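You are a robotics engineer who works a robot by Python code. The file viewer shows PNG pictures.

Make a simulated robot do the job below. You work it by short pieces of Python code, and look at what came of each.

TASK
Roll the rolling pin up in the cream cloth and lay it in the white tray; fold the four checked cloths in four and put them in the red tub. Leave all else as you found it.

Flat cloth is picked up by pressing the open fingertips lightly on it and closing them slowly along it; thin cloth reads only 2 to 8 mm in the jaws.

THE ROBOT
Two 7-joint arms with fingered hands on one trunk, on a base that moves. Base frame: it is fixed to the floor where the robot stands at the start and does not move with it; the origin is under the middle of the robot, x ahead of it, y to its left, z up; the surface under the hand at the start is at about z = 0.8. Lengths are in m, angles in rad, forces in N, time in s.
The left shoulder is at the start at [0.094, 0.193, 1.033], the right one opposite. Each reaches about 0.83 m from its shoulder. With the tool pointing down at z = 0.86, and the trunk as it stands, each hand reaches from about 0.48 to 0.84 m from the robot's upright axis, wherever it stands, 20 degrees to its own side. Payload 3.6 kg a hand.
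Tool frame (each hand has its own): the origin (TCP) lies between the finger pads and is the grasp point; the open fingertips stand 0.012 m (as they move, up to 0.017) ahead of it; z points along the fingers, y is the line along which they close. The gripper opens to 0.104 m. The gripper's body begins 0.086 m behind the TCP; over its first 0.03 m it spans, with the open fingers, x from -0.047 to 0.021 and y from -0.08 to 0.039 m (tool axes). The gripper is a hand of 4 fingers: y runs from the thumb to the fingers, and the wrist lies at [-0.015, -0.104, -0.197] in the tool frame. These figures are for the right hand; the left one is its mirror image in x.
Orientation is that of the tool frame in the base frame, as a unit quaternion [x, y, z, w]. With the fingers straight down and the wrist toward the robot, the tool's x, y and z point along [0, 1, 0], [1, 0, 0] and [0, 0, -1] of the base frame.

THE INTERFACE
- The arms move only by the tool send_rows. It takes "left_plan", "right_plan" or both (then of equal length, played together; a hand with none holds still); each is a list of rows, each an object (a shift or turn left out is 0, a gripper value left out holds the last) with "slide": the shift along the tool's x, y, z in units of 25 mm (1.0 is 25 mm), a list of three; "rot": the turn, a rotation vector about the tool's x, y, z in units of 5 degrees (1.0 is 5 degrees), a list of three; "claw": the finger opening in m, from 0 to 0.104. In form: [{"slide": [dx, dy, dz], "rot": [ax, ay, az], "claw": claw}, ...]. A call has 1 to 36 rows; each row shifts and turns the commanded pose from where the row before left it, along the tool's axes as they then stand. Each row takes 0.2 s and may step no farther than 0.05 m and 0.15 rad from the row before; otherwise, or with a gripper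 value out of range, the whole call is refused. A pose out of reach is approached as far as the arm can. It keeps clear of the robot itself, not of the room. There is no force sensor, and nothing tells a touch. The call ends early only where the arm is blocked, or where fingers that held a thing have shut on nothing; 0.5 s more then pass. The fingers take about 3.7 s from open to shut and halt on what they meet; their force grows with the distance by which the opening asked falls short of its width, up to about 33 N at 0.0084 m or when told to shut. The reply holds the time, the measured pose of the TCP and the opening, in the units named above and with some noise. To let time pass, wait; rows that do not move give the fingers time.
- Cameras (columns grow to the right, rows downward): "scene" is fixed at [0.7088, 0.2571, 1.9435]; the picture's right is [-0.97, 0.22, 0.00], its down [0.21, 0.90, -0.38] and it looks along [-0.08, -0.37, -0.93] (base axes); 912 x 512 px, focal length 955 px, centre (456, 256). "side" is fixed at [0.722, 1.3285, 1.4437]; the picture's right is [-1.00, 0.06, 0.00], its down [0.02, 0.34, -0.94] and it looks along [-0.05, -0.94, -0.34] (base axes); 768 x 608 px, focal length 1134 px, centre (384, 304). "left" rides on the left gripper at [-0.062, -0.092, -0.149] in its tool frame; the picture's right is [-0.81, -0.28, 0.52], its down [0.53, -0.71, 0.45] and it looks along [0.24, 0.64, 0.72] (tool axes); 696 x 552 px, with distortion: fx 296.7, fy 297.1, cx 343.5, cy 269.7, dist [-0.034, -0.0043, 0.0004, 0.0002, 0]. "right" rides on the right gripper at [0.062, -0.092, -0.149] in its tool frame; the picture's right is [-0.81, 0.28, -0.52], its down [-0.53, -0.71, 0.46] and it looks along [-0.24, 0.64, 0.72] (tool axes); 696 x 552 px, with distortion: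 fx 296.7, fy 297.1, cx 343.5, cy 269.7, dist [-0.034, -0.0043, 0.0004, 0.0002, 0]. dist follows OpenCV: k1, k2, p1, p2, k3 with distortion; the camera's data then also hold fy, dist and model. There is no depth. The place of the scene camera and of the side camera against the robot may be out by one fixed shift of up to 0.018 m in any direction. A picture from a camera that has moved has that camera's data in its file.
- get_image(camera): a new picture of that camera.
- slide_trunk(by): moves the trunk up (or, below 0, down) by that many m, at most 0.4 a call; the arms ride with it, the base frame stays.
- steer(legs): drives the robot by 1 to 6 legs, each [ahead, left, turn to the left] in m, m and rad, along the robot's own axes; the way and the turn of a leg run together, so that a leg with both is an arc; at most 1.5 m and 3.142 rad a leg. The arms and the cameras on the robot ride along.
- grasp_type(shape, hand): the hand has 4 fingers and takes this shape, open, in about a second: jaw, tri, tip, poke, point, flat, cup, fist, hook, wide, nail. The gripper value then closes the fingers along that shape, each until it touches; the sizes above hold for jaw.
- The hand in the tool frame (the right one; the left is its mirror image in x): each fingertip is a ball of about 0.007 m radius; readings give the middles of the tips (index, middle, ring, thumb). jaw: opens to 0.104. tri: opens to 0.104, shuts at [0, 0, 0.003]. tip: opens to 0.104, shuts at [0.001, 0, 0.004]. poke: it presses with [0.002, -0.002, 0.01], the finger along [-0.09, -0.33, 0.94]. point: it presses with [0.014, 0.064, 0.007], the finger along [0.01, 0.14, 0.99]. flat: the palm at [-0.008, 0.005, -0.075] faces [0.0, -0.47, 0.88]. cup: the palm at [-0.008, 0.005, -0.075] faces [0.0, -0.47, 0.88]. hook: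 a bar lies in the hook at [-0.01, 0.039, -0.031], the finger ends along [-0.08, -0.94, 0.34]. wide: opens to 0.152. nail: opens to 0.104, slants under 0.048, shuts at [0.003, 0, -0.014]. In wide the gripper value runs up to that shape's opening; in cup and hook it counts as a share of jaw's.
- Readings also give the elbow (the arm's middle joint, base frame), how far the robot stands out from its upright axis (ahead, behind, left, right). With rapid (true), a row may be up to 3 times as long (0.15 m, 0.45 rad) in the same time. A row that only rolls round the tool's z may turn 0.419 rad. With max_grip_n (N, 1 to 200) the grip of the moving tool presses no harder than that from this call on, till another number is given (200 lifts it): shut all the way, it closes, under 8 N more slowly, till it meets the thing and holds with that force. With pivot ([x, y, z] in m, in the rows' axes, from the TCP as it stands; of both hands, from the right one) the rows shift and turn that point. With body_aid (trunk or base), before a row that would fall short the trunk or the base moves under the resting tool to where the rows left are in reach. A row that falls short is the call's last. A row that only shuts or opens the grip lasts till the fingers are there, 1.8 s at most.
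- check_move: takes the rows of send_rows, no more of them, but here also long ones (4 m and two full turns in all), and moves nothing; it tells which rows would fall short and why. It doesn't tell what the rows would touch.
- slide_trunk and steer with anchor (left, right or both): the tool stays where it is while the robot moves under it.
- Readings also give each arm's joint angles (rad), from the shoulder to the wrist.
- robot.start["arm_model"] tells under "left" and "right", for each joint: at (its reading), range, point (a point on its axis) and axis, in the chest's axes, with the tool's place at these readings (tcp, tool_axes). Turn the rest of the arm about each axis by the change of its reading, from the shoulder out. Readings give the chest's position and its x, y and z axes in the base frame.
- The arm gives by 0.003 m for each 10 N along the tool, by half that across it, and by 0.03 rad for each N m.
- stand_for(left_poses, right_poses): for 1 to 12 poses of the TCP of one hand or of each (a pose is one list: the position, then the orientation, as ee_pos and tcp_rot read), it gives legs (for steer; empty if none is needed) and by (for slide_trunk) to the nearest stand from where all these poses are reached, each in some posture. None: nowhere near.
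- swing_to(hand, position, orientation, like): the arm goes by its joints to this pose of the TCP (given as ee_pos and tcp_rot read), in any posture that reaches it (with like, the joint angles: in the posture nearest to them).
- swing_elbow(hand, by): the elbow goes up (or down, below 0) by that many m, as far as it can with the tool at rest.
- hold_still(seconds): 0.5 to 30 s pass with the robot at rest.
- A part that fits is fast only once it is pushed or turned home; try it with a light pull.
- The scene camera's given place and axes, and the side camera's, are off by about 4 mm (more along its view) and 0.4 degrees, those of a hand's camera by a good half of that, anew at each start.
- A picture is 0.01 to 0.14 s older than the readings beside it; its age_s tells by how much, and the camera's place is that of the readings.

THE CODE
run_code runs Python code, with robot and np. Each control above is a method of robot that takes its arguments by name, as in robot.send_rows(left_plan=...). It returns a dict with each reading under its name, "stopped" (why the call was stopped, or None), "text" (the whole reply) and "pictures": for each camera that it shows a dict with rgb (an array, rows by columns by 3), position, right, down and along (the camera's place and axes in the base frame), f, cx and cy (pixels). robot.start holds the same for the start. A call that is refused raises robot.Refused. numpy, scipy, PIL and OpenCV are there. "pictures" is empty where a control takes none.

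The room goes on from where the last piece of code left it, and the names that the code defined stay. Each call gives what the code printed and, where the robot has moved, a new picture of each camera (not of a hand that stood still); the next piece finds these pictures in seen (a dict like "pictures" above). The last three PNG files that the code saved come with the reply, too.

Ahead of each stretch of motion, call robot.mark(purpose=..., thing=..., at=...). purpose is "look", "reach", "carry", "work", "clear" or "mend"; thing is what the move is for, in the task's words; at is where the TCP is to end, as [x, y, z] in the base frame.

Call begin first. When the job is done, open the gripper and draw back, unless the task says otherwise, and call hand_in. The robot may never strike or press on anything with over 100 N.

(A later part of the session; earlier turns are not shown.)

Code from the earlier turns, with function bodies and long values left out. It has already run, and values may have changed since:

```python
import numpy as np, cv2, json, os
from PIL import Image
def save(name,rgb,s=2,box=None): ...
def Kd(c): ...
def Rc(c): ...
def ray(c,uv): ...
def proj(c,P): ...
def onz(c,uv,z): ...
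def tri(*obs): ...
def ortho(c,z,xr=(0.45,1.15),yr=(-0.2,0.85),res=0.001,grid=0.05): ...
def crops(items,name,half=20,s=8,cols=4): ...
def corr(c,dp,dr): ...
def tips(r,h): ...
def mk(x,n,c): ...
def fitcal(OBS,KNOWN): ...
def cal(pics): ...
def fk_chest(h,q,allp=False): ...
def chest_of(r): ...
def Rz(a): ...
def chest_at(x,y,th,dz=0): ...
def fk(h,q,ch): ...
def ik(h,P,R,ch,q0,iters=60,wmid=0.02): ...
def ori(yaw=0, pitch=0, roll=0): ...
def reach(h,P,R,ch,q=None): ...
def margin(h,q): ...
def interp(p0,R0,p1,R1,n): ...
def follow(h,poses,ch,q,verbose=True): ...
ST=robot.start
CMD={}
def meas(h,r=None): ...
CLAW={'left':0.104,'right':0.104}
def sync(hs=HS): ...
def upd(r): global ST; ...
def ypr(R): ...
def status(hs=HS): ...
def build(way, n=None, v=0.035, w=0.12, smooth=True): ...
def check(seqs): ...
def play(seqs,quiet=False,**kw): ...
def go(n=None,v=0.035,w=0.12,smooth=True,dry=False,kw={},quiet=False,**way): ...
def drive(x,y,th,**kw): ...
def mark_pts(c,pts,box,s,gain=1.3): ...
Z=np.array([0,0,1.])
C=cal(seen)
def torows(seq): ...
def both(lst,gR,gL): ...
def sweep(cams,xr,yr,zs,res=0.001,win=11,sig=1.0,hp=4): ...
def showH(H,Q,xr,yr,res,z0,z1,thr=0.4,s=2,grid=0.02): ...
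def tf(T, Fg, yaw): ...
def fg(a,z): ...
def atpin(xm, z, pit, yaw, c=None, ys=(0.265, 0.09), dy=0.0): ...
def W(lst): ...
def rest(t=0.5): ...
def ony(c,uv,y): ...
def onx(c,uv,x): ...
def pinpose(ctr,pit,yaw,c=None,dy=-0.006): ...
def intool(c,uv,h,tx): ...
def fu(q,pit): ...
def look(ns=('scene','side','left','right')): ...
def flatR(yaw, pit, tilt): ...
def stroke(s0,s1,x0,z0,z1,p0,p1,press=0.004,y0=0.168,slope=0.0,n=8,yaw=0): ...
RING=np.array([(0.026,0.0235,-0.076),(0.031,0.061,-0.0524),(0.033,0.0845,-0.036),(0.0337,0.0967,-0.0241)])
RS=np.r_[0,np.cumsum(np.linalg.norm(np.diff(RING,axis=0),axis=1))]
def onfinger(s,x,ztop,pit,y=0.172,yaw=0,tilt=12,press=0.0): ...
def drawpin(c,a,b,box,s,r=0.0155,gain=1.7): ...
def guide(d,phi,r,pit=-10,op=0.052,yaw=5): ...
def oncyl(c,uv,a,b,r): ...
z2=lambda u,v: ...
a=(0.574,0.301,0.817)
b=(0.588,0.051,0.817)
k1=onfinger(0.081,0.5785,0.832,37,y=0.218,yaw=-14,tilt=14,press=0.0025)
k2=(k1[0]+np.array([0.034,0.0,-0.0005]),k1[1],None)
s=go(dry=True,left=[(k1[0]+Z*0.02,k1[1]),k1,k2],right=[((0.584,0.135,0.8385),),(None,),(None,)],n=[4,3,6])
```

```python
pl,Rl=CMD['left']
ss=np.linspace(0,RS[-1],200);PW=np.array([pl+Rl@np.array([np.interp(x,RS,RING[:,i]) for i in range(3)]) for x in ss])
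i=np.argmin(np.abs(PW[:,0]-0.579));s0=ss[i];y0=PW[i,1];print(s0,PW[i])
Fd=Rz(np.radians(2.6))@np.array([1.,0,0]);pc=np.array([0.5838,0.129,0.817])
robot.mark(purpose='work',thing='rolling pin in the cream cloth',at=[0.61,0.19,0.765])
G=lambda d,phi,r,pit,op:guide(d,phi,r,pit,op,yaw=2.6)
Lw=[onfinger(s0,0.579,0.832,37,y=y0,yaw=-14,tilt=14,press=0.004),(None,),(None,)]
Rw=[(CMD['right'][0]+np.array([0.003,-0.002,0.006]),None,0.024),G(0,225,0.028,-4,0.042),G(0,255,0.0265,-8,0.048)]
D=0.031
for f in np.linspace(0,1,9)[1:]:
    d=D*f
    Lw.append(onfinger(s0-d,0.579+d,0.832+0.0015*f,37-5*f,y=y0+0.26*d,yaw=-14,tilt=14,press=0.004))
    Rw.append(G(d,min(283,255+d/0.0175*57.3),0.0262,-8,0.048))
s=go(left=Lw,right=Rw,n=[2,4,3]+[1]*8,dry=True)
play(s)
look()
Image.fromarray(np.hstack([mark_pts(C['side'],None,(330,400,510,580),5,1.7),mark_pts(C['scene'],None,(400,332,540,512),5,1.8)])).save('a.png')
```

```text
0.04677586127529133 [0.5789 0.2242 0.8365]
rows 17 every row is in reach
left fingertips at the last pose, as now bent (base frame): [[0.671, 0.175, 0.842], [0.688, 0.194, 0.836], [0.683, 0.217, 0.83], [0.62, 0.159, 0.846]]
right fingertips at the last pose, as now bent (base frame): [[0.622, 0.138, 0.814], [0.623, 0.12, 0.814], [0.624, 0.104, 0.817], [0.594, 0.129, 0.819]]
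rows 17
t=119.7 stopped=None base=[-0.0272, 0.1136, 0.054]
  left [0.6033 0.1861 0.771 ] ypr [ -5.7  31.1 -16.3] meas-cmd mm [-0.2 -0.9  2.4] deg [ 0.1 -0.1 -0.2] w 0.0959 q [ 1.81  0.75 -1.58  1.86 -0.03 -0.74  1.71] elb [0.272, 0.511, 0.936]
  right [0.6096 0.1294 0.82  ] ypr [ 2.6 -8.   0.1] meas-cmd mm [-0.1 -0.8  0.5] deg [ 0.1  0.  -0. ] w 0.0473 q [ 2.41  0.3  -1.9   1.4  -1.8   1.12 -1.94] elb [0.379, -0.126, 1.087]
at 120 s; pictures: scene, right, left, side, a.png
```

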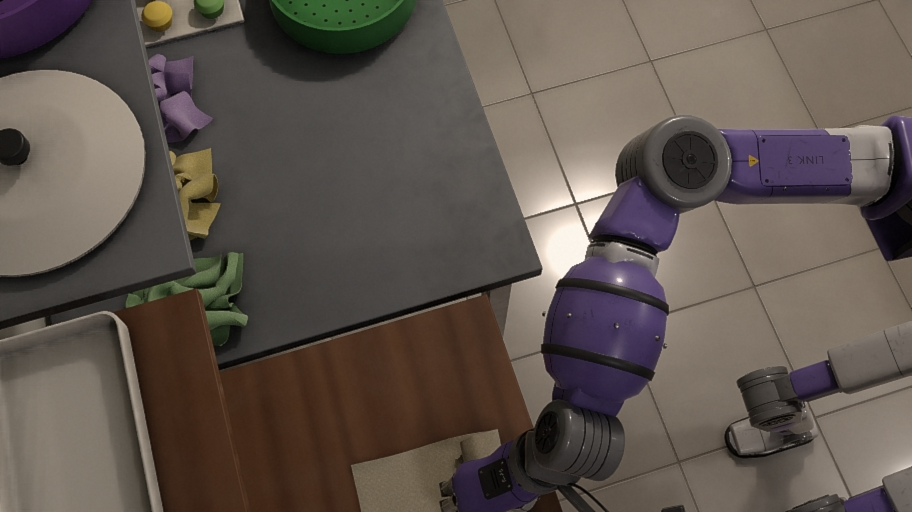

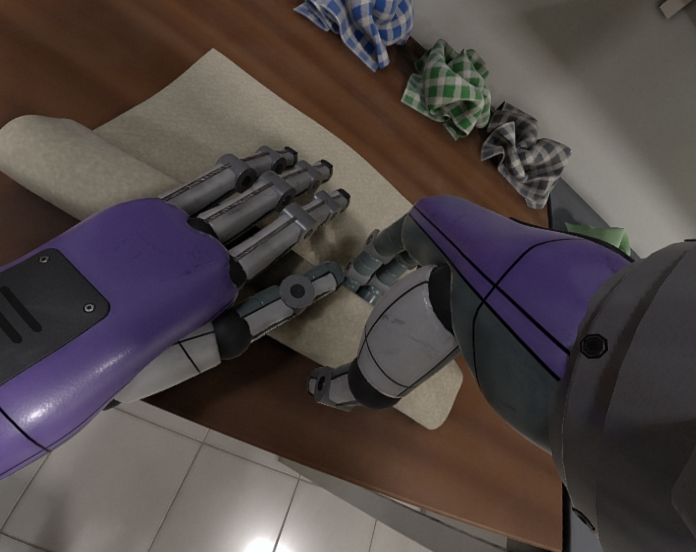

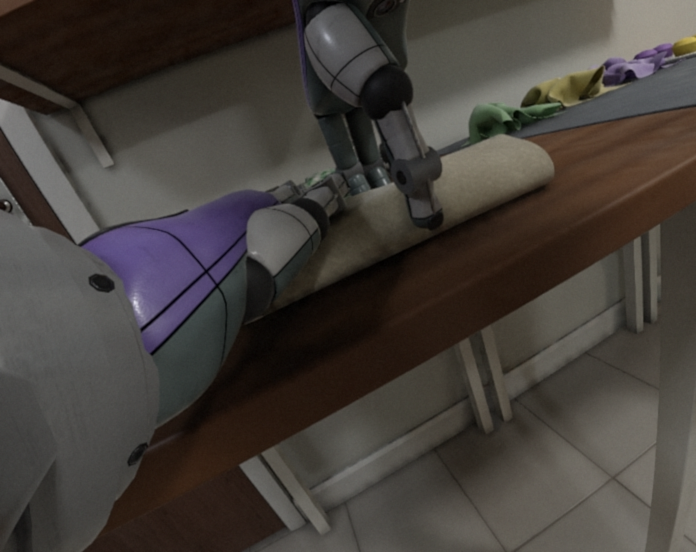

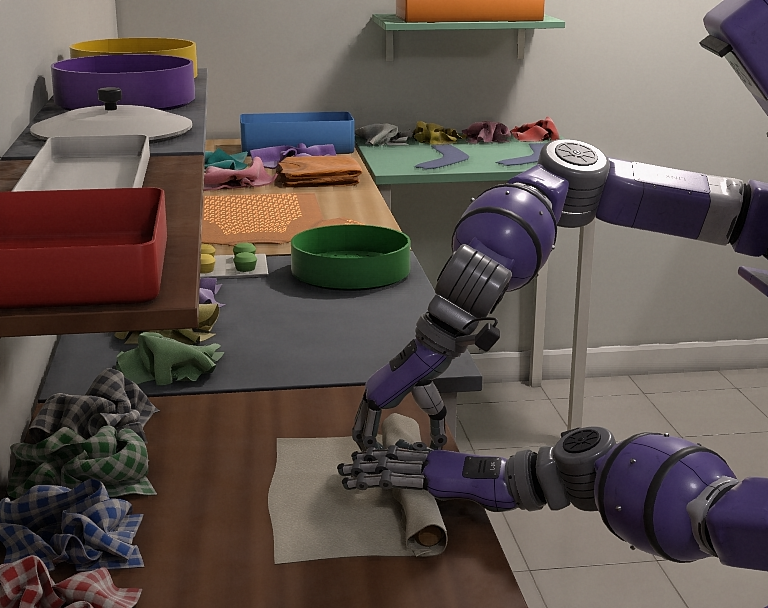

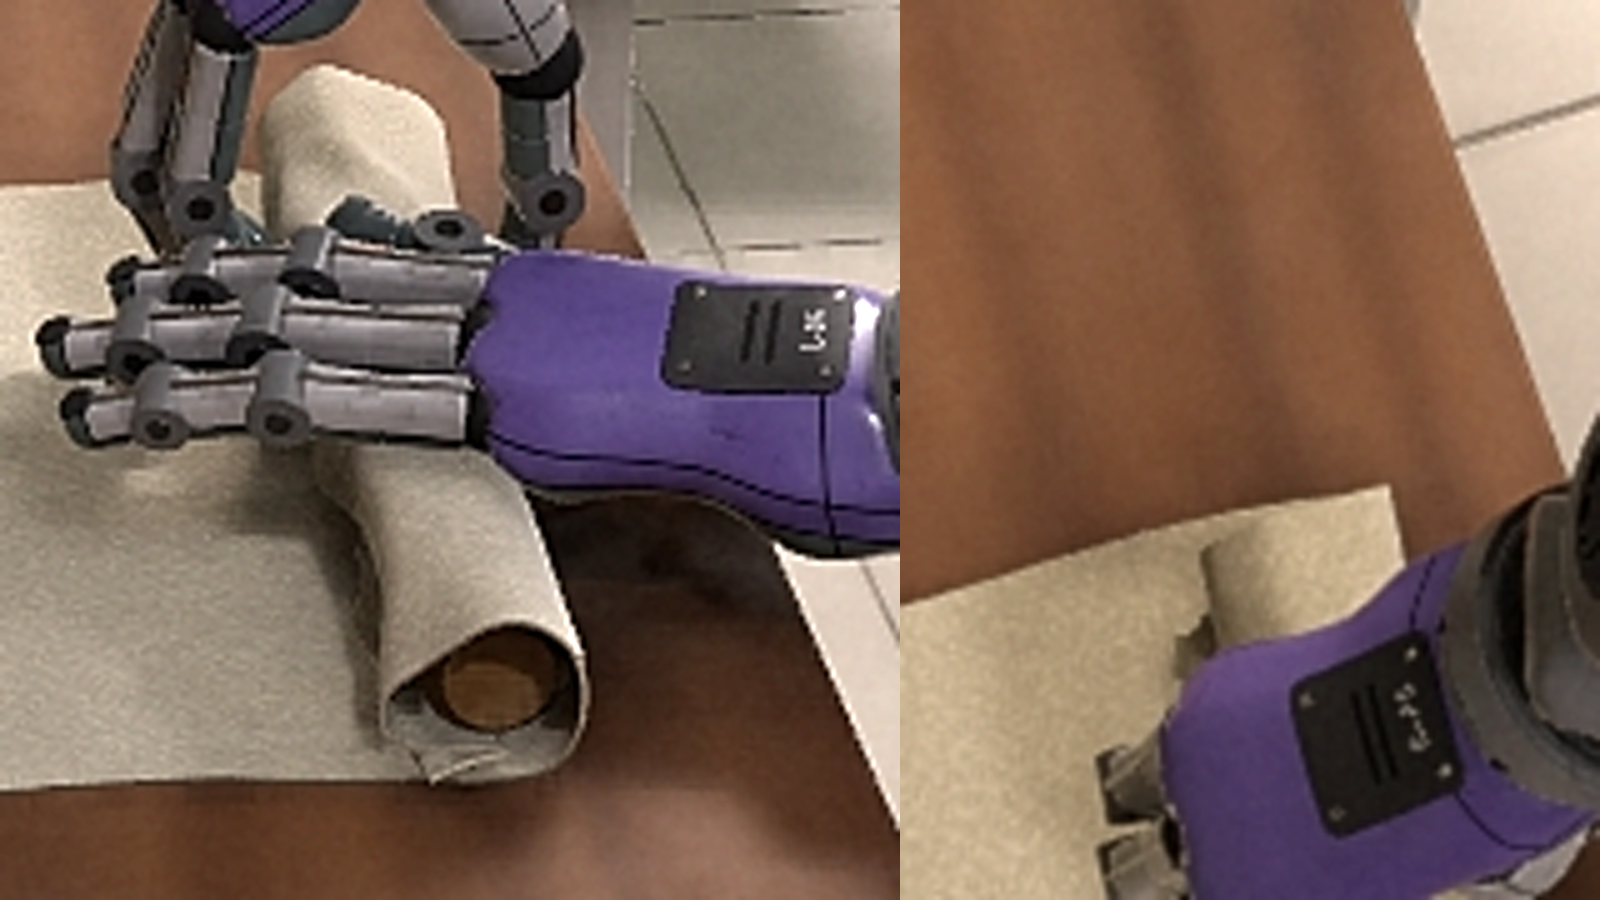

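```python
z2=lambda u,v:(330+(u+.5)/5-.5,400+(v+.5)/5-.5)
for z in(0.817,0.819): print('left end',onz(C['side'],z2(497,685),z))
print('right top',ony(C['side'],z2(330,65),0.045),ony(C['side'],z2(262,125),0.045),ony(C['side'],z2(447,130),0.045))
print('scene',onz(C['scene'],(498,430),0.815),onz(C['scene'],(461,442),0.82))
print(tips(ST,'right'))
print('far edge',onz(C['side'],(275.5,563),0.802),onz(C['side'],(276.5,438),0.802),onz(C['side'],(268.5,495),0.802))
```

```text
left end [0.6015 0.3069 0.817 ]
left end [0.6019 0.3102 0.819 ]
right top [0.6189 0.045  0.8364] [0.6361 0.045  0.8202] [0.5892 0.045  0.8175]
scene [0.5899 0.0433 0.815 ] [0.6366 0.0483 0.82  ]
[[0.6401 0.1371 0.8118]
 [0.6402 0.12   0.8118]
 [0.6418 0.1036 0.8154]
 [0.5776 0.1277 0.8217]]
far edge [0.7617 0.3241 0.802 ] [0.7695 0.0384 0.802 ] [0.7741 0.1829 0.802 ]
at 120 s; pictures: none, as the robot has not moved
```

```python
robot.mark(purpose='work',thing='rolling pin in the cream cloth',at=[0.68,0.18,0.77])
pl,Rl=CMD['left'];pr,Rr=CMD['right']
kw_=dict(yaw=-10,tilt=13)
pr2=pr+Rr@np.array([0,0.004,0])
Lw=[(None,),(pl+Z*0.018,),onfinger(0.087,0.607,0.85,35,y=0.215,**kw_),onfinger(0.087,0.607,0.8335,35,y=0.215,press=0.004,**kw_),(None,),(None,)]
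Rw=[(pr2,None,0.039),(None,),(None,),(None,),(pr2+np.array([0,-0.004,0.05]),None,0.055),((0.62,0.04,0.89),ori(3,-4),0.065)]
s=go(left=Lw,right=Rw,n=[2,2,4,3,3,3],dry=True)
play(s)
Lw=[];D=0.073
for f in np.linspace(0,1,13)[1:]:
    d=D*f;Lw.append(onfinger(0.087-d,0.607+d,0.8335+0.0015*f,35-4*f,y=0.215+(0.10+0.08)*d,press=0.004,**kw_))
s=go(left=Lw,n=[1]*12,dry=True)
play(s)
look()
Image.fromarray(np.hstack([mark_pts(C['side'],None,(270,400,450,580),5,1.7),mark_pts(C['scene'],None,(340,332,480,512),5,1.8)])).save('a.png')
```

```text
rows 17 every row is in reach
left fingertips at the last pose, as now bent (base frame): [[0.601, 0.17, 0.847], [0.617, 0.19, 0.842], [0.61, 0.213, 0.836], [0.552, 0.15, 0.848]]
right fingertips at the last pose, as now bent (base frame): [[0.65, 0.047, 0.884], [0.651, 0.03, 0.884], [0.652, 0.014, 0.888], [0.588, 0.038, 0.889]]
rows 17
t=123.7 stopped=None base=[-0.0271, 0.1136, 0.054]
  left [0.5368 0.1763 0.7727] ypr [ -0.9  34.6 -15.6] meas-cmd mm [-0.4 -0.5  2.5] deg [ 0.1 -0.6  0.2] w 0.0959 q [ 1.7   0.78 -1.59  2.12 -0.24 -1.07  1.78] elb [0.254, 0.517, 0.916]
  right [0.6197 0.0393 0.8898] ypr [ 3.2 -4.   0.2] meas-cmd mm [-0.3 -0.7 -0.2] deg [ 0.2 -0.   0.2] w 0.0634 q [ 2.54  0.56 -1.88  1.55 -1.78  1.13 -2.07] elb [0.347, -0.204, 1.119]
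rows 12 every row is in reach
left fingertips at the last pose, as now bent (base frame): [[0.746, 0.175, 0.841], [0.762, 0.195, 0.836], [0.755, 0.217, 0.833], [0.697, 0.156, 0.846]]
rows 12
t=126.7 stopped=None base=[-0.0272, 0.1136, 0.052]
  left [0.6765 0.1838 0.7726] ypr [ -2.1  30.6 -14.9] meas-cmd mm [-0.8  0.   3.4] deg [ 0.1 -0.4  0.3] w 0.0959 q [ 1.88  0.58 -1.59  1.55  0.07 -0.68  1.67] elb [0.308, 0.467, 0.945]
at 127 s; pictures: scene, right, left, side, a.png
```

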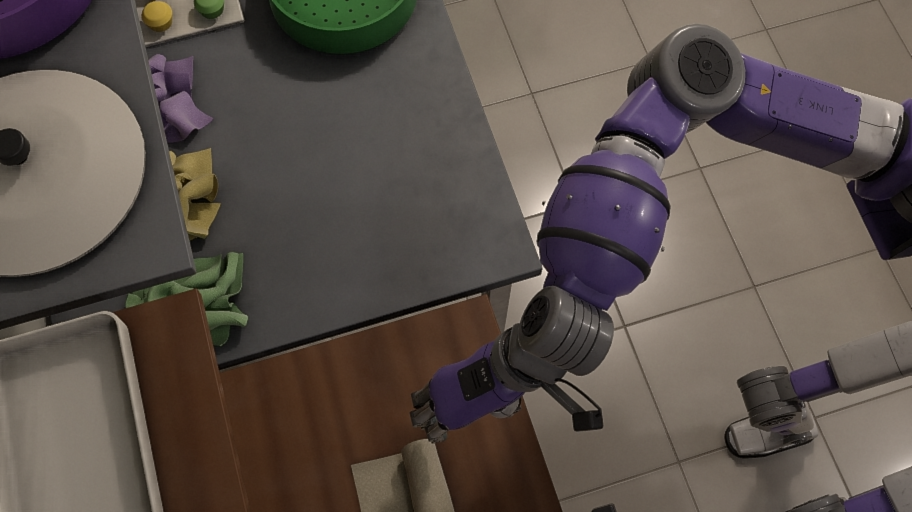

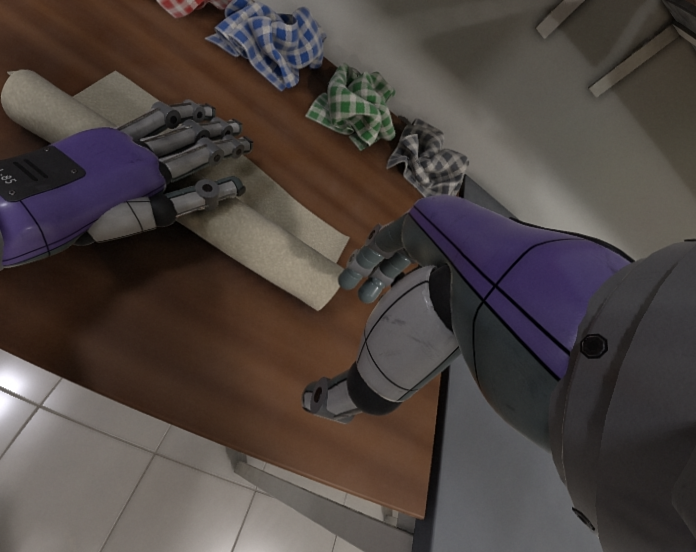

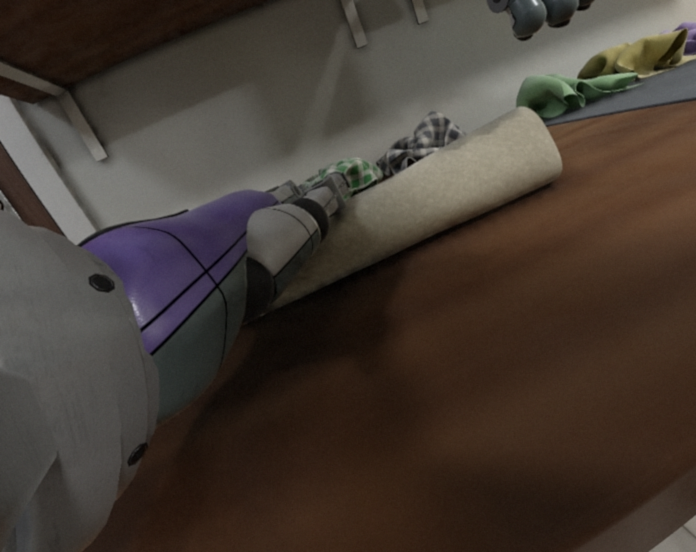

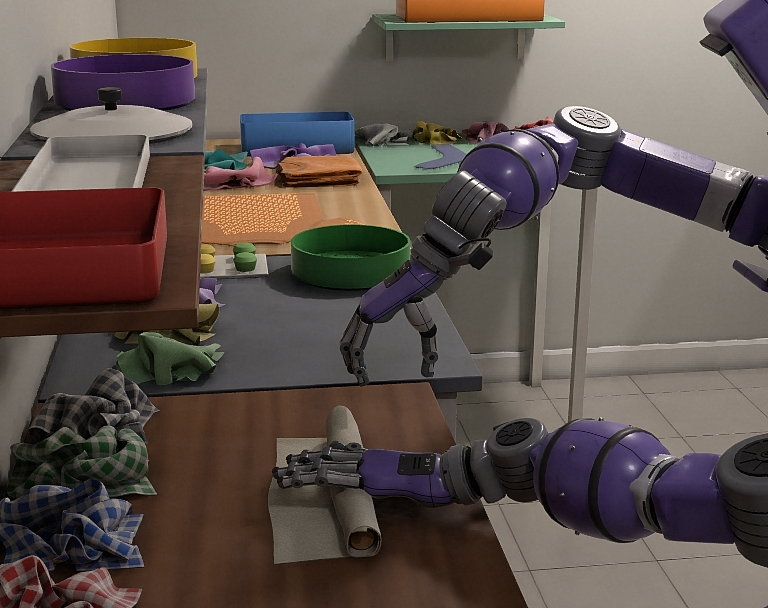

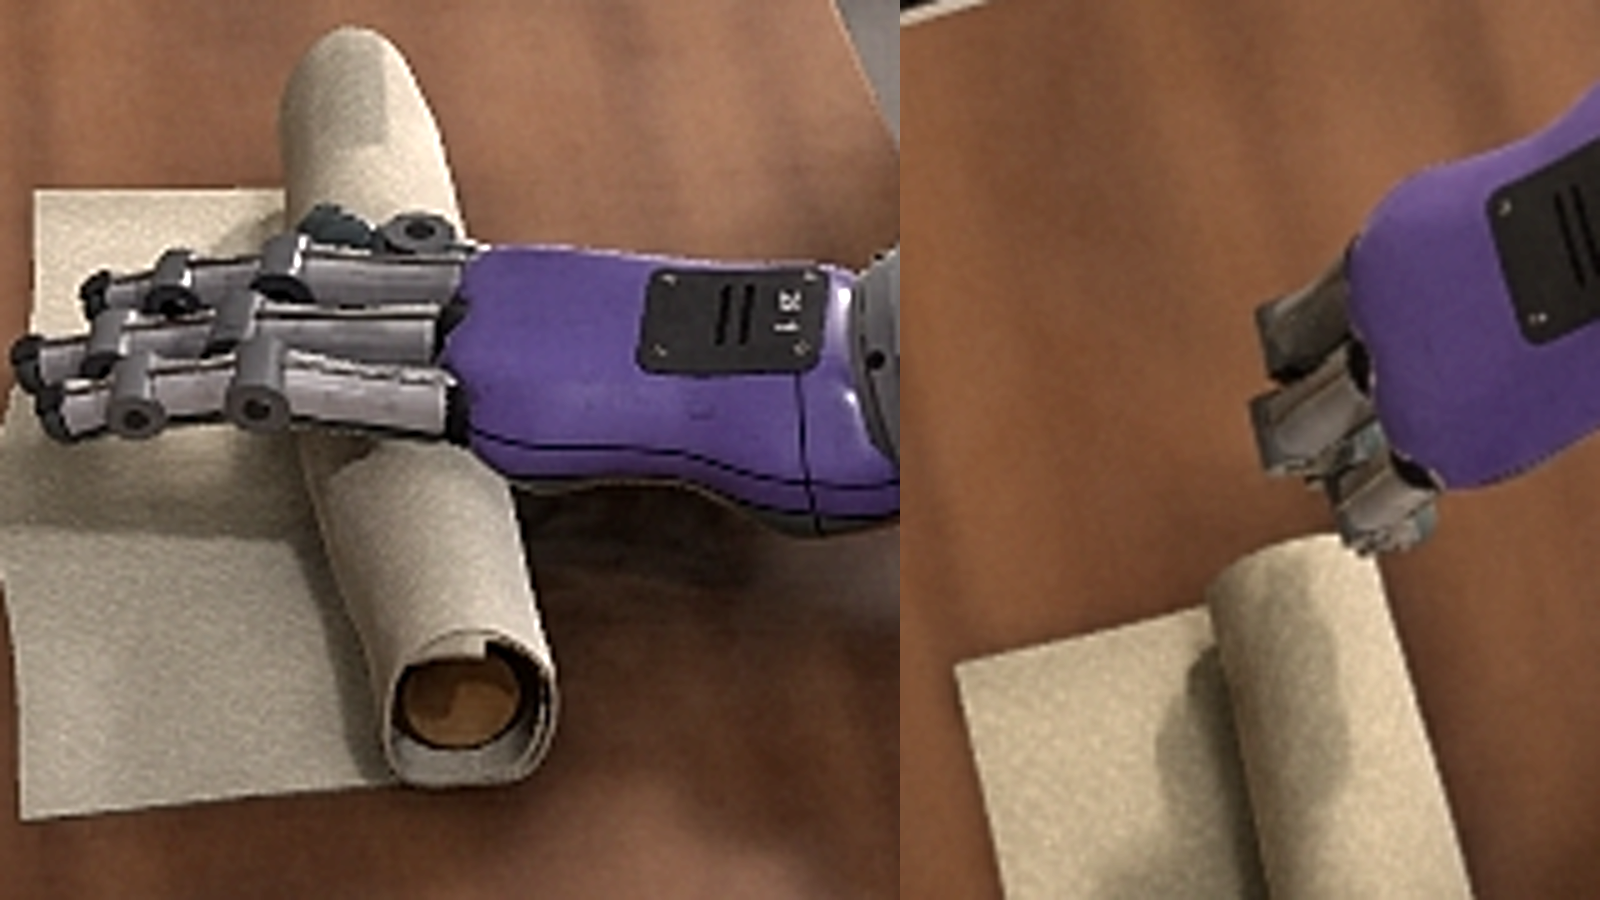

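```python
z2=lambda u,v:(270+(u+.5)/5-.5,400+(v+.5)/5-.5)
print('left end',onz(C['side'],z2(463,702),0.819),'right',onz(C['scene'],(419,443),0.82))
robot.mark(purpose='work',thing='rolling pin in the cream cloth',at=[0.75,0.18,0.775])
pl,Rl=CMD['left']
kw_=dict(yaw=-10,tilt=13)
Lw=[(pl+Z*0.016,),onfinger(0.087,0.678,0.851,34,y=0.215,**kw_),onfinger(0.087,0.678,0.835,34,y=0.215,press=0.004,**kw_)]
D=0.072
for f in np.linspace(0,1,11)[1:]:
    d=D*f;Lw.append(onfinger(0.087-d,0.678+d,0.835+0.0015*f,34-3*f,y=0.215+(0.10)*d,press=0.004,**kw_))
s=go(left=Lw,n=[2,3,3]+[1]*10,dry=True)
play(s)
look()
Image.fromarray(np.hstack([mark_pts(C['side'],None,(210,400,390,580),5,1.7),mark_pts(C['scene'],None,(300,332,440,512),5,1.8)])).save('a.png')
```

```text
left end [0.6717 0.3127 0.819 ] right [0.6853 0.0384 0.82  ]
rows 18 every row is in reach
left fingertips at the last pose, as now bent (base frame): [[0.815, 0.17, 0.843], [0.831, 0.19, 0.838], [0.824, 0.214, 0.839], [0.766, 0.15, 0.848]]
rows 18
t=131.3 stopped=None base=[-0.0271, 0.1136, 0.054]
  left [0.7459 0.1777 0.7732] ypr [ -2.2  30.5 -15. ] meas-cmd mm [-0.4 -0.2  2.4] deg [ 0.1 -0.3  0.2] w 0.0959 q [ 1.94  0.38 -1.64  1.14  0.18 -0.46  1.62] elb [0.337, 0.413, 0.956]
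at 131 s; pictures: scene, left, side, a.png
```

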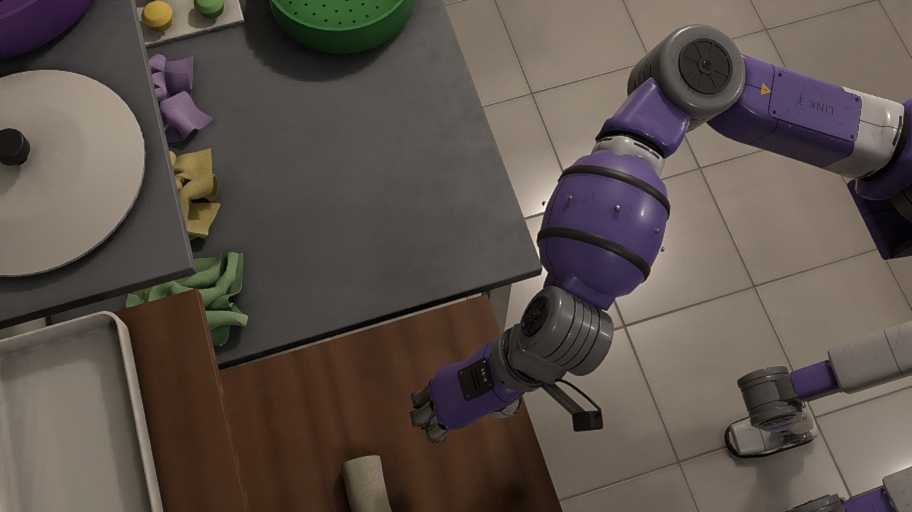

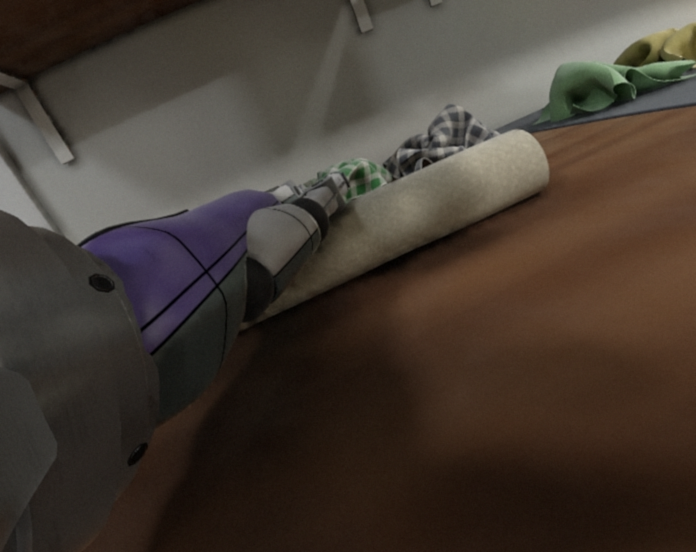

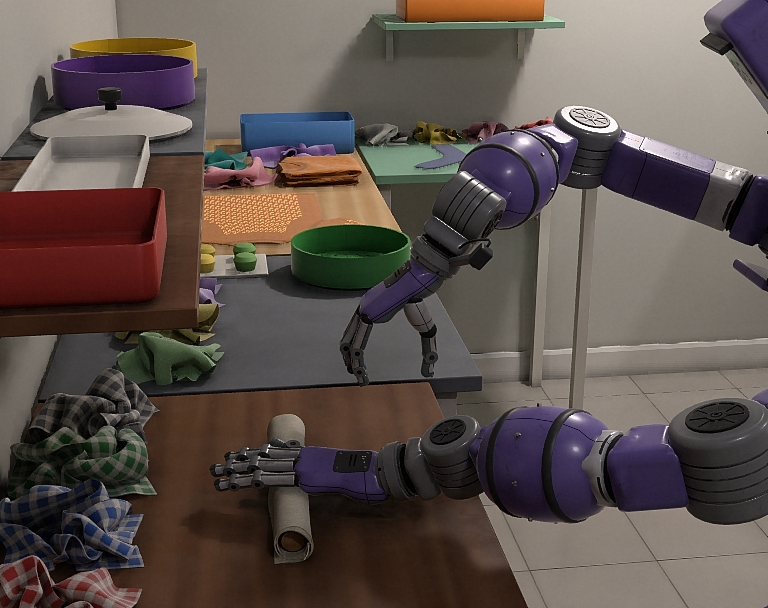

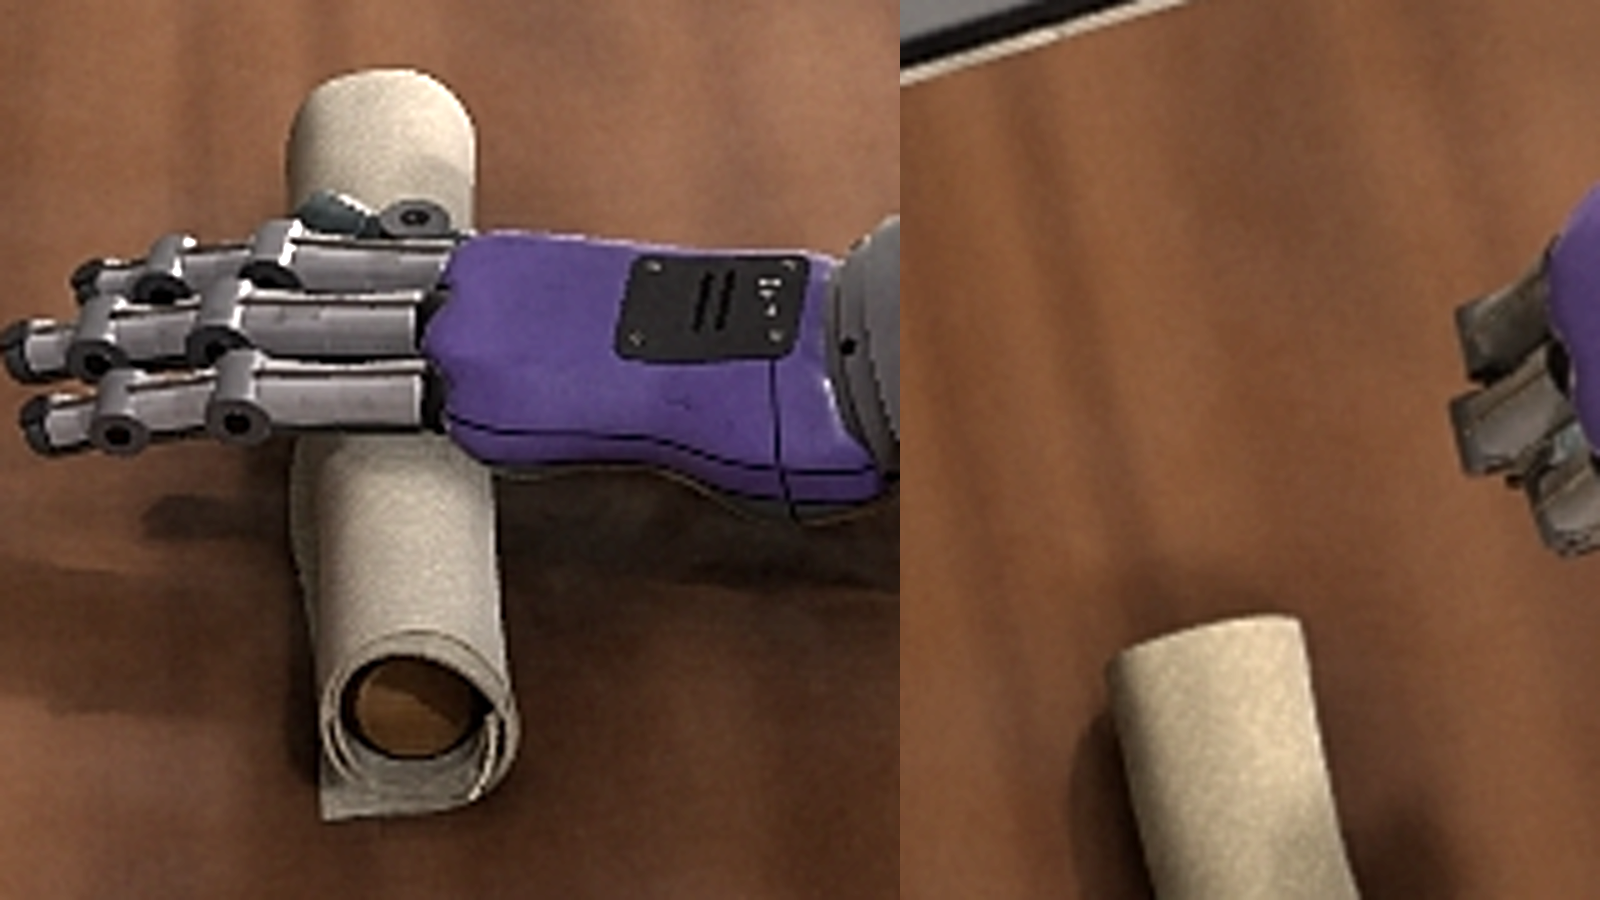

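```python
status()
look(['scene','side','left','right'])
print(C.keys())
```

```text
t=131.3 stopped=None base=[-0.0271, 0.1136, 0.054]
  left [0.7459 0.1777 0.7732] ypr [ -2.2  30.5 -15. ] meas-cmd mm [-0.4 -0.2  2.4] deg [ 0.1 -0.3  0.2] w 0.0959 q [ 1.94  0.38 -1.64  1.14  0.18 -0.46  1.62] elb [0.337, 0.413, 0.956]
  right [0.6196 0.0398 0.8898] ypr [ 3.2 -4.1  0.1] meas-cmd mm [-0.4 -0.2 -0.2] deg [0.1 0.1 0.2] w 0.0634 q [ 2.54  0.56 -1.89  1.55 -1.78  1.13 -2.07] elb [0.348, -0.204, 1.119]
dict_keys(['side', 'scene', 'left', 'right'])
at 131 s; pictures: none, as the robot has not moved
```

```python
from PIL import Image
Image.fromarray(C['scene']['rgb']).save('a.png');Image.fromarray(C['side']['rgb']).save('b.png');Image.fromarray(np.hstack([C['left']['rgb'],C['right']['rgb']])).save('c.png')
```

```text
at 131 s; pictures: a.png, b.png, c.png
```

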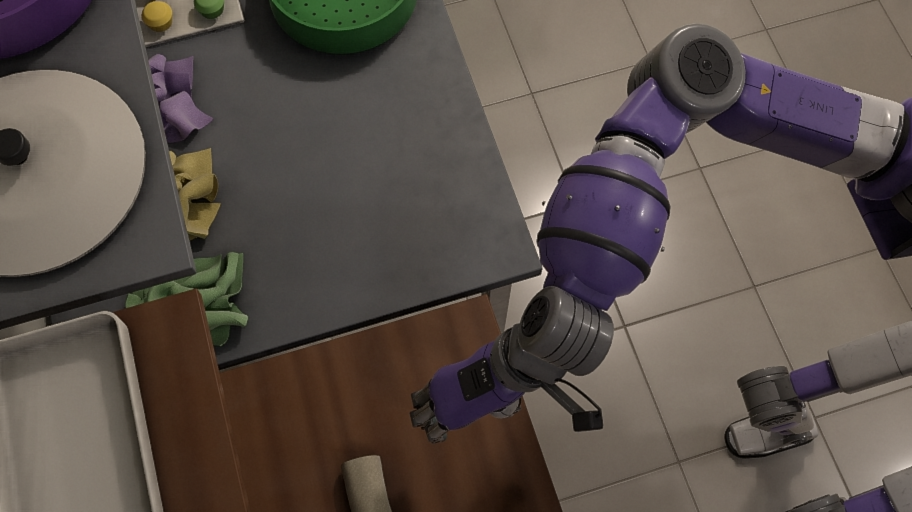

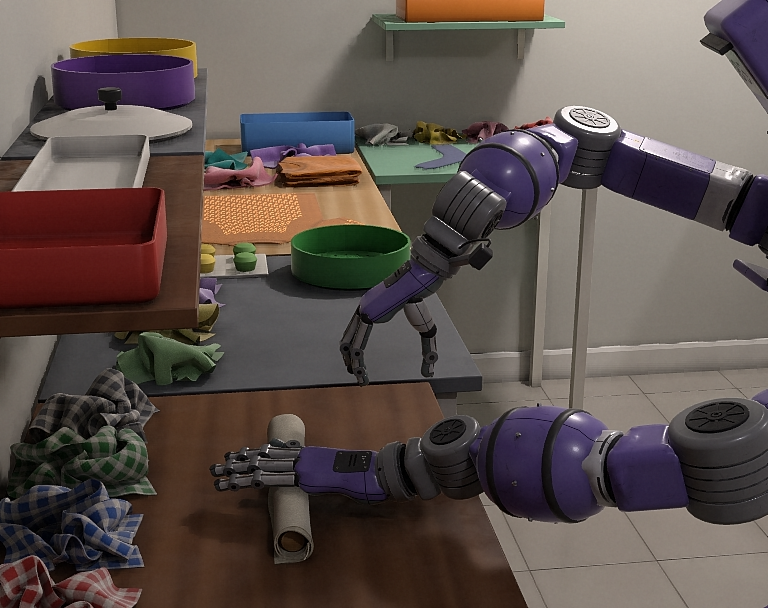

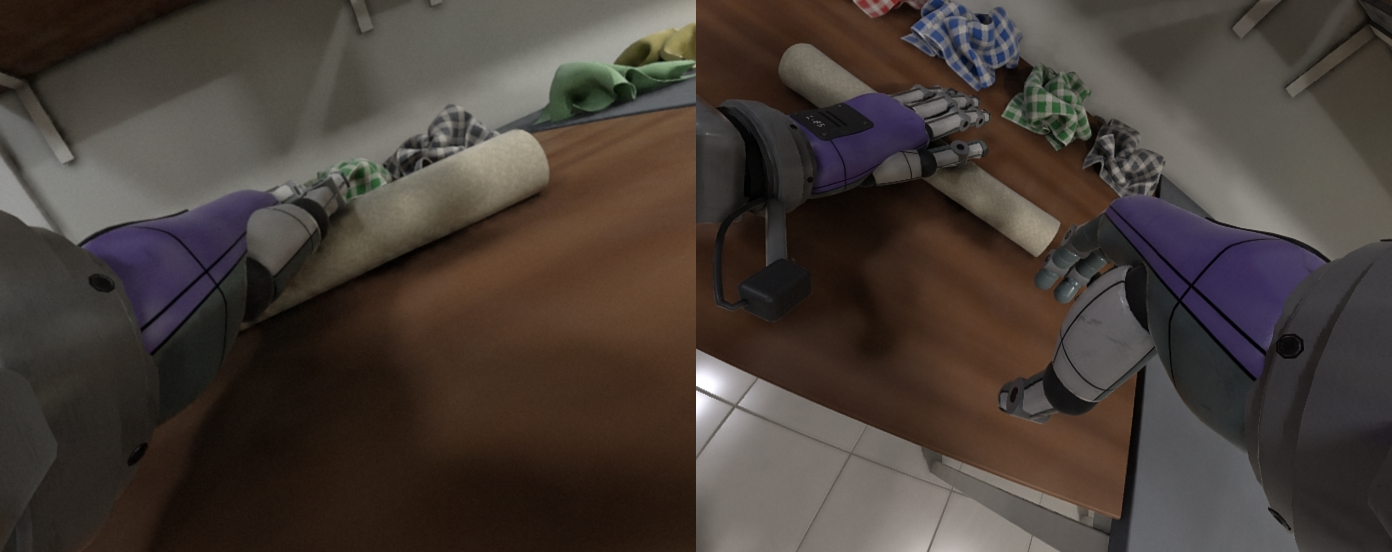

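```python
qR=np.array(ST['right_joint angles']);qL=np.array(ST['left_joint angles'])
for base in [(0.18,0.24,0.06),(0.2,0.24,0.06),(0.2,0.2,0.06)]:
    print(base)
    ch=chest_at(*base,0)
    q,_=follow('right',[((0.751,0.19,0.89),ori(3,0)),((0.751,0.19,0.813),ori(3,0)),((0.73,0.17,0.93),ori(3,0))],ch,qR)
    ch=chest_at(*base,0.27)
    q,_=follow('right',[((0.73,0.17,1.2),ori(3,0)),((0.82,0.14,1.25),ori(3,0)),((0.975,0.11,1.23),ori(5,0)),((0.955,0.11,1.16),ori(5,0))],ch,q)
print(ST['text'])
# left lift-off check
p,R=CMD['left']
s=go(left=[(p+[0,0,0.035],R,None),(p+[-0.06,0.03,0.11],ori(0,20,-8),None),((0.55,0.33,0.93),ori(0,0),None)],dry=True)
```

```text
(0.18, 0.24, 0.06)
  right [0.751 0.19  0.89 ] err=0.000 worst=0.000 q=[ 2.36  0.68 -1.59  1.96 -2.05  1.43 -1.81] min margin 0.55@4 elbow=[ 0.56 -0.1   1.07]
  right [0.751 0.19  0.813] err=0.000 worst=0.000 q=[ 2.25  0.68 -1.7   1.98 -2.22  1.33 -1.72] min margin 0.54@4 elbow=[ 0.56 -0.1   1.04]
  right [0.73 0.17 0.93] err=0.000 worst=0.000 q=[ 2.42  0.75 -1.51  2.04 -1.96  1.51 -1.85] min margin 0.48@4 elbow=[ 0.54 -0.12  1.09]
  right [0.73 0.17 1.2 ] err=0.000 worst=0.000 q=[ 2.41  0.75 -1.5   2.04 -1.96  1.51 -1.85] min margin 0.48@4 elbow=[ 0.54 -0.12  1.36]
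  right [0.82 0.14 1.25] err=0.000 worst=0.000 q=[ 2.44  0.67 -1.44  1.61 -1.9   1.45 -2.2 ] min margin 0.53@1 elbow=[ 0.55 -0.1   1.37]
  right [0.975 0.11  1.23 ] err=0.002 worst=0.002 q=[ 2.42  0.22 -1.59  0.46 -1.64  1.14 -2.91] min margin 0.09@7 elbow=[0.59 0.03 1.37]
  right [0.955 0.11  1.16 ] err=0.000 worst=0.001 q=[ 2.34  0.42 -1.67  0.87 -1.74  1.03 -2.64] min margin 0.36@7 elbow=[ 0.59 -0.03  1.34]
(0.2, 0.24, 0.06)
  right [0.751 0.19  0.89 ] err=0.000 worst=0.000 q=[ 2.37  0.7  -1.59  2.04 -2.05  1.46 -1.76] min margin 0.47@4 elbow=[ 0.57 -0.11  1.08]
  right [0.751 0.19  0.813] err=0.000 worst=0.000 q=[ 2.25  0.69 -1.7   2.05 -2.23  1.36 -1.67] min margin 0.46@4 elbow=[ 0.58 -0.11  1.04]
  right [0.73 0.17 0.93] err=0.000 worst=0.000 q=[ 2.43  0.77 -1.51  2.11 -1.95  1.53 -1.79] min margin 0.40@4 elbow=[ 0.56 -0.13  1.09]
  right [0.73 0.17 1.2 ] err=0.000 worst=0.000 q=[ 2.43  0.77 -1.5   2.11 -1.95  1.54 -1.79] min margin 0.40@4 elbow=[ 0.56 -0.13  1.36]
  right [0.82 0.14 1.25] err=0.000 worst=0.000 q=[ 2.44  0.71 -1.44  1.7  -1.9   1.48 -2.15] min margin 0.52@6 elbow=[ 0.56 -0.11  1.37]
  right [0.975 0.11  1.23 ] err=0.000 worst=0.000 q=[ 2.43  0.36 -1.6   0.75 -1.71  1.16 -2.74] min margin 0.26@7 elbow=[ 0.61 -0.01  1.37]
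  right [0.955 0.11  1.16 ] err=0.000 worst=0.000 q=[ 2.34  0.5  -1.66  1.05 -1.8   1.06 -2.54] min margin 0.46@7 elbow=[ 0.6  -0.05  1.34]
(0.2, 0.2, 0.06)
  right [0.751 0.19  0.89 ] err=0.000 worst=0.000 q=[ 2.39  0.57 -1.61  1.98 -2.04  1.47 -1.69] min margin 0.53@4 elbow=[ 0.59 -0.11  1.08]
  right [0.751 0.19  0.813] err=0.000 worst=0.000 q=[ 2.28  0.56 -1.74  1.99 -2.21  1.37 -1.59] min margin 0.52@4 elbow=[ 0.59 -0.11  1.05]
  right [0.73 0.17 0.93] err=0.000 worst=0.000 q=[ 2.46  0.64 -1.54  2.06 -1.94  1.54 -1.72] min margin 0.46@4 elbow=[ 0.58 -0.13  1.1 ]
  right [0.73 0.17 1.2 ] err=0.000 worst=0.000 q=[ 2.46  0.64 -1.54  2.06 -1.95  1.54 -1.72] min margin 0.46@4 elbow=[ 0.58 -0.13  1.37]
  right [0.82 0.14 1.25] err=0.000 worst=0.000 q=[ 2.46  0.6  -1.46  1.67 -1.9   1.49 -2.08] min margin 0.51@1 elbow=[ 0.58 -0.12  1.38]
  right [0.975 0.11  1.23 ] err=0.000 worst=0.000 q=[ 2.43  0.27 -1.6   0.71 -1.73  1.17 -2.69] min margin 0.31@7 elbow=[ 0.61 -0.03  1.37]
  right [0.955 0.11  1.16 ] err=0.000 worst=0.000 q=[ 2.34  0.41 -1.66  1.02 -1.83  1.08 -2.48] min margin 0.52@7 elbow=[ 0.61 -0.07  1.34]
time: 131.3
left_ee_pos: [0.7459, 0.1777, 0.7732]
left_tcp_rot: [0.713, 0.639, 0.09, 0.275]
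left_width: 0.0959
left_shape: flat
left_fingertips: [[-0.0121, 0.0962, -0.0241], [0.0113, 0.1061, -0.0186], [0.0329, 0.0974, -0.0234], [-0.0399, 0.0565, -0.0464]]
left_joint angles: [1.943, 0.384, -1.637, 1.138, 0.183, -0.457, 1.62]
left_elbow: [0.337, 0.413, 0.956]
right_ee_pos: [0.6196, 0.0398, 0.8898]
right_tcp_rot: [0.687, 0.726, -0.025, -0.025]
right_width: 0.0634
right_shape: jaw
right_fingertips: [[0.0056, 0.0403, 0.0037], [-0.0105, 0.0392, 0.0038], [-0.0264, 0.0396, 0.0], [-0.0007, -0.04, 0.0044]]
right_joint angles: [2.541, 0.557, -1.887, 1.546, -1.78, 1.133, -2.07]
right_elbow: [0.348, -0.204, 1.119]
left joints allow a turn about the tool's z of: [1.047, -1.571]
trunk travel left (down, up): [-0.261, 0.275]
robot x, y, heading: [-0.0271, 0.1136, 0.054]
stands out: [0.87, 0.29, 0.35, 0.41]
chest position: [0.0468, 0.1144, 1.0462]
chest axes: [[0.8066, 0.0444, -0.5895], [-0.055, 0.9985, -0.0001], [0.5886, 0.0325, 0.8078]]
rows 10 every row is in reach
left fingertips at the last pose, as now bent (base frame): [[0.646, 0.318, 0.956], [0.656, 0.341, 0.95], [0.647, 0.363, 0.954], [0.607, 0.29, 0.978]]
at 131 s; pictures: scene, side
```

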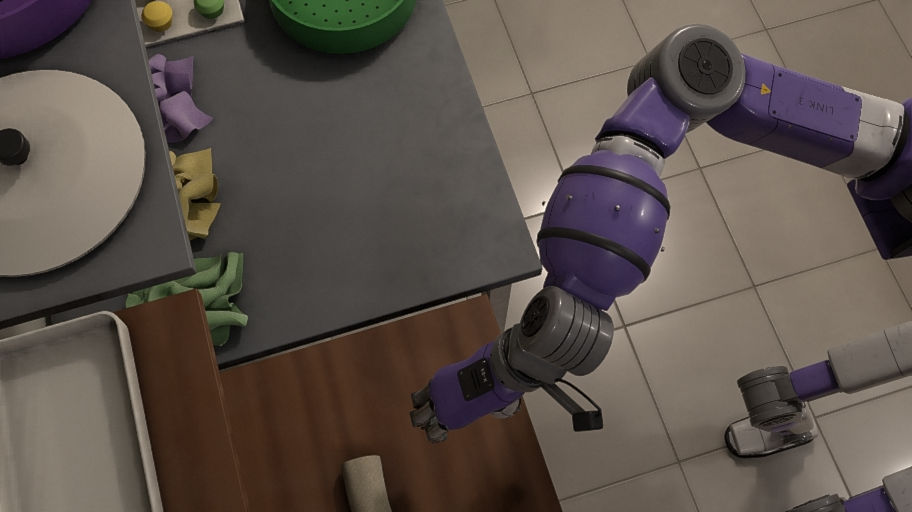

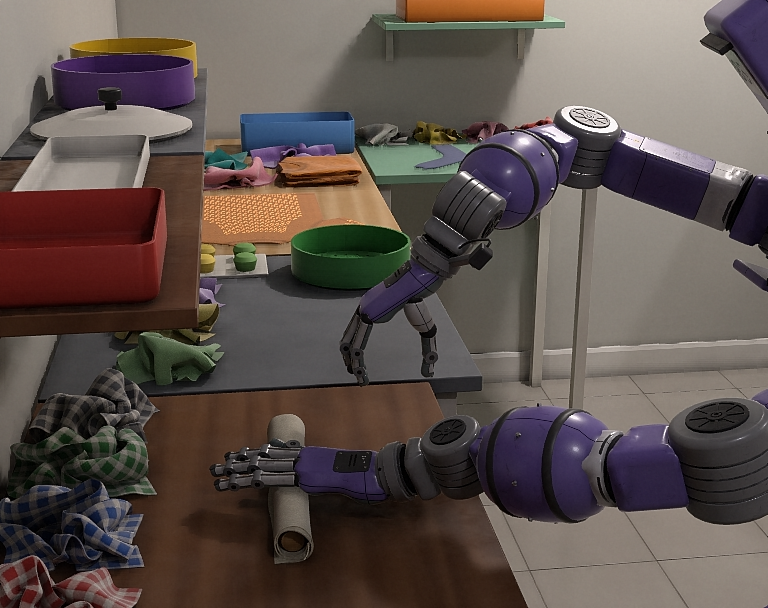

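```python
p,R=CMD['left']
robot.mark(purpose='clear',thing='rolling pin rolled in the cream cloth',at=[0.51,0.34,0.93])
go(left=[(p+[0,0,0.012],R,None),(p+[0,0,0.04],R,None),(p+[-0.06,0.04,0.11],ori(0,20,-8),None),((0.51,0.34,0.93),ori(0,0),None)],n=[3,2,3,6])
r=upd(robot.grasp_type(shape='jaw',hand='left')); CLAW['left']=float(r['left_width']); status(); print(r['left_fingertips'])
```

```text
rows 14
t=134.7 stopped=None base=[-0.0271, 0.1135, 0.052]
  left [0.5095 0.3392 0.9307] ypr [-0.2  0.2 -0.1] meas-cmd mm [-0.5 -0.8  0.7] deg [-0.1 -0.2 -0.2] w 0.0959 q [ 2.62  1.03 -1.76  2.03  1.3  -1.25  1.  ] elb [0.211, 0.569, 1.103]
t=135.6 stopped=None base=[-0.0272, 0.1136, 0.054]
  left [0.5091 0.3394 0.9305] ypr [-0.2  0.2  0. ] meas-cmd mm [-0.9 -0.6  0.5] deg [ 0.  -0.2 -0.2] w 0.0999 q [ 2.62  1.03 -1.76  2.03  1.3  -1.25  1.  ] elb [0.211, 0.569, 1.103]
  right [0.6199 0.0397 0.8898] ypr [ 3.2 -4.1  0.1] meas-cmd mm [-0.1 -0.3 -0.2] deg [0.1 0.1 0.2] w 0.0634 q [ 2.54  0.56 -1.88  1.55 -1.78  1.14 -2.07] elb [0.348, -0.204, 1.118]
[[-0.0061, 0.0591, 0.0036], [0.0109, 0.0596, 0.0039], [0.0284, 0.0638, -0.0003], [-0.0084, -0.0524, 0.0042]]
at 136 s; pictures: scene, left, side
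```

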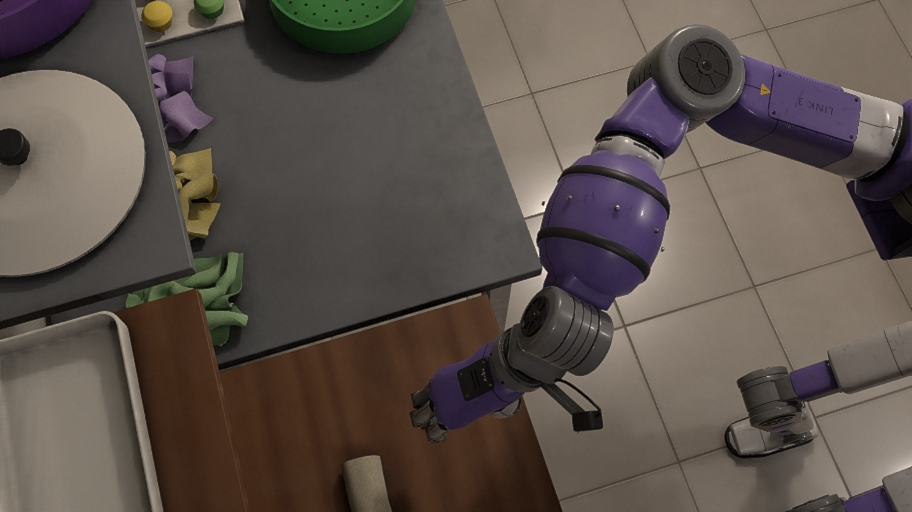

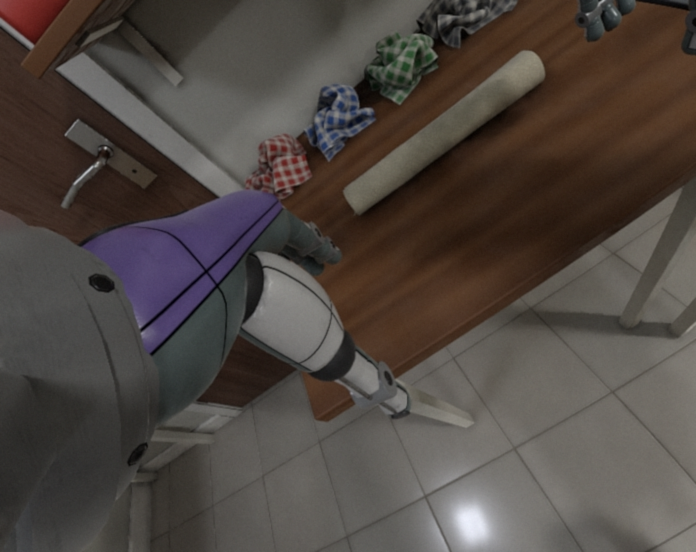

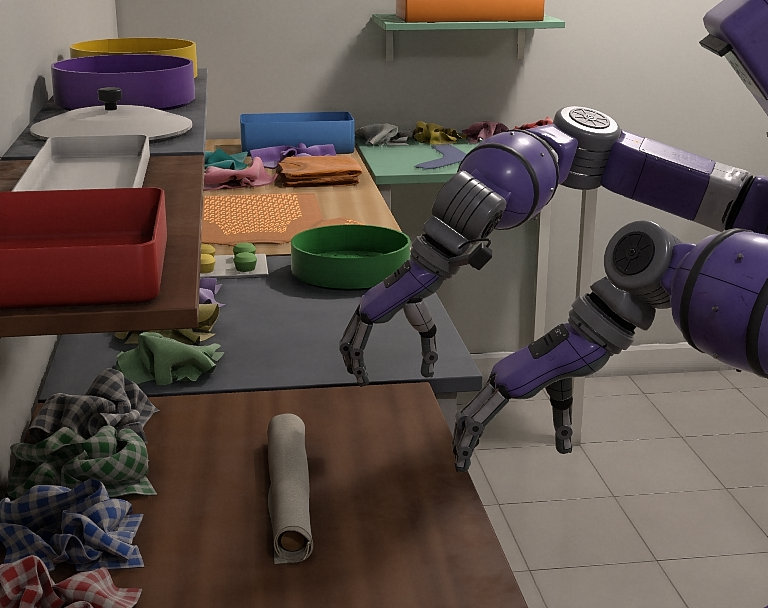

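```python
robot.mark(purpose='reach',thing='rolling pin rolled in the cream cloth',at=[0.751,0.19,0.813])
drive(0.095,0.235,0.06)
look()
roll=[(0.743,0.325,0.82),(0.758,0.04,0.82),(0.751,0.19,0.82),(0.751,0.19,0.84)]
Image.fromarray(np.hstack([mark_pts(C['left'],roll,(0,0,696,552),1),mark_pts(C['right'],roll,(0,0,696,552),1)])).save('a.png')
Image.fromarray(mark_pts(C['side'],roll,(200,350,400,608),4)).save('b.png')
```

```text
t=137.6 stopped=None base=[0.0901, 0.2311, 0.061]
  left [0.6306 0.4629 0.9302] ypr [ 0.2  0.1 -0.1] meas-cmd mm [0. 0. 0.] deg [0. 0. 0.] w 0.1038 q [ 2.62  1.03 -1.76  2.03  1.3  -1.25  1.  ] elb [0.331, 0.69, 1.103]
  right [0.7434 0.1638 0.8895] ypr [ 3.4 -4.1  0.1] meas-cmd mm [0. 0. 0.] deg [0. 0. 0.] w 0.0634 q [ 2.54  0.56 -1.88  1.55 -1.78  1.13 -2.07] elb [0.472, -0.082, 1.118]
at 138 s; pictures: scene, right, left, side, a.png, b.png
```

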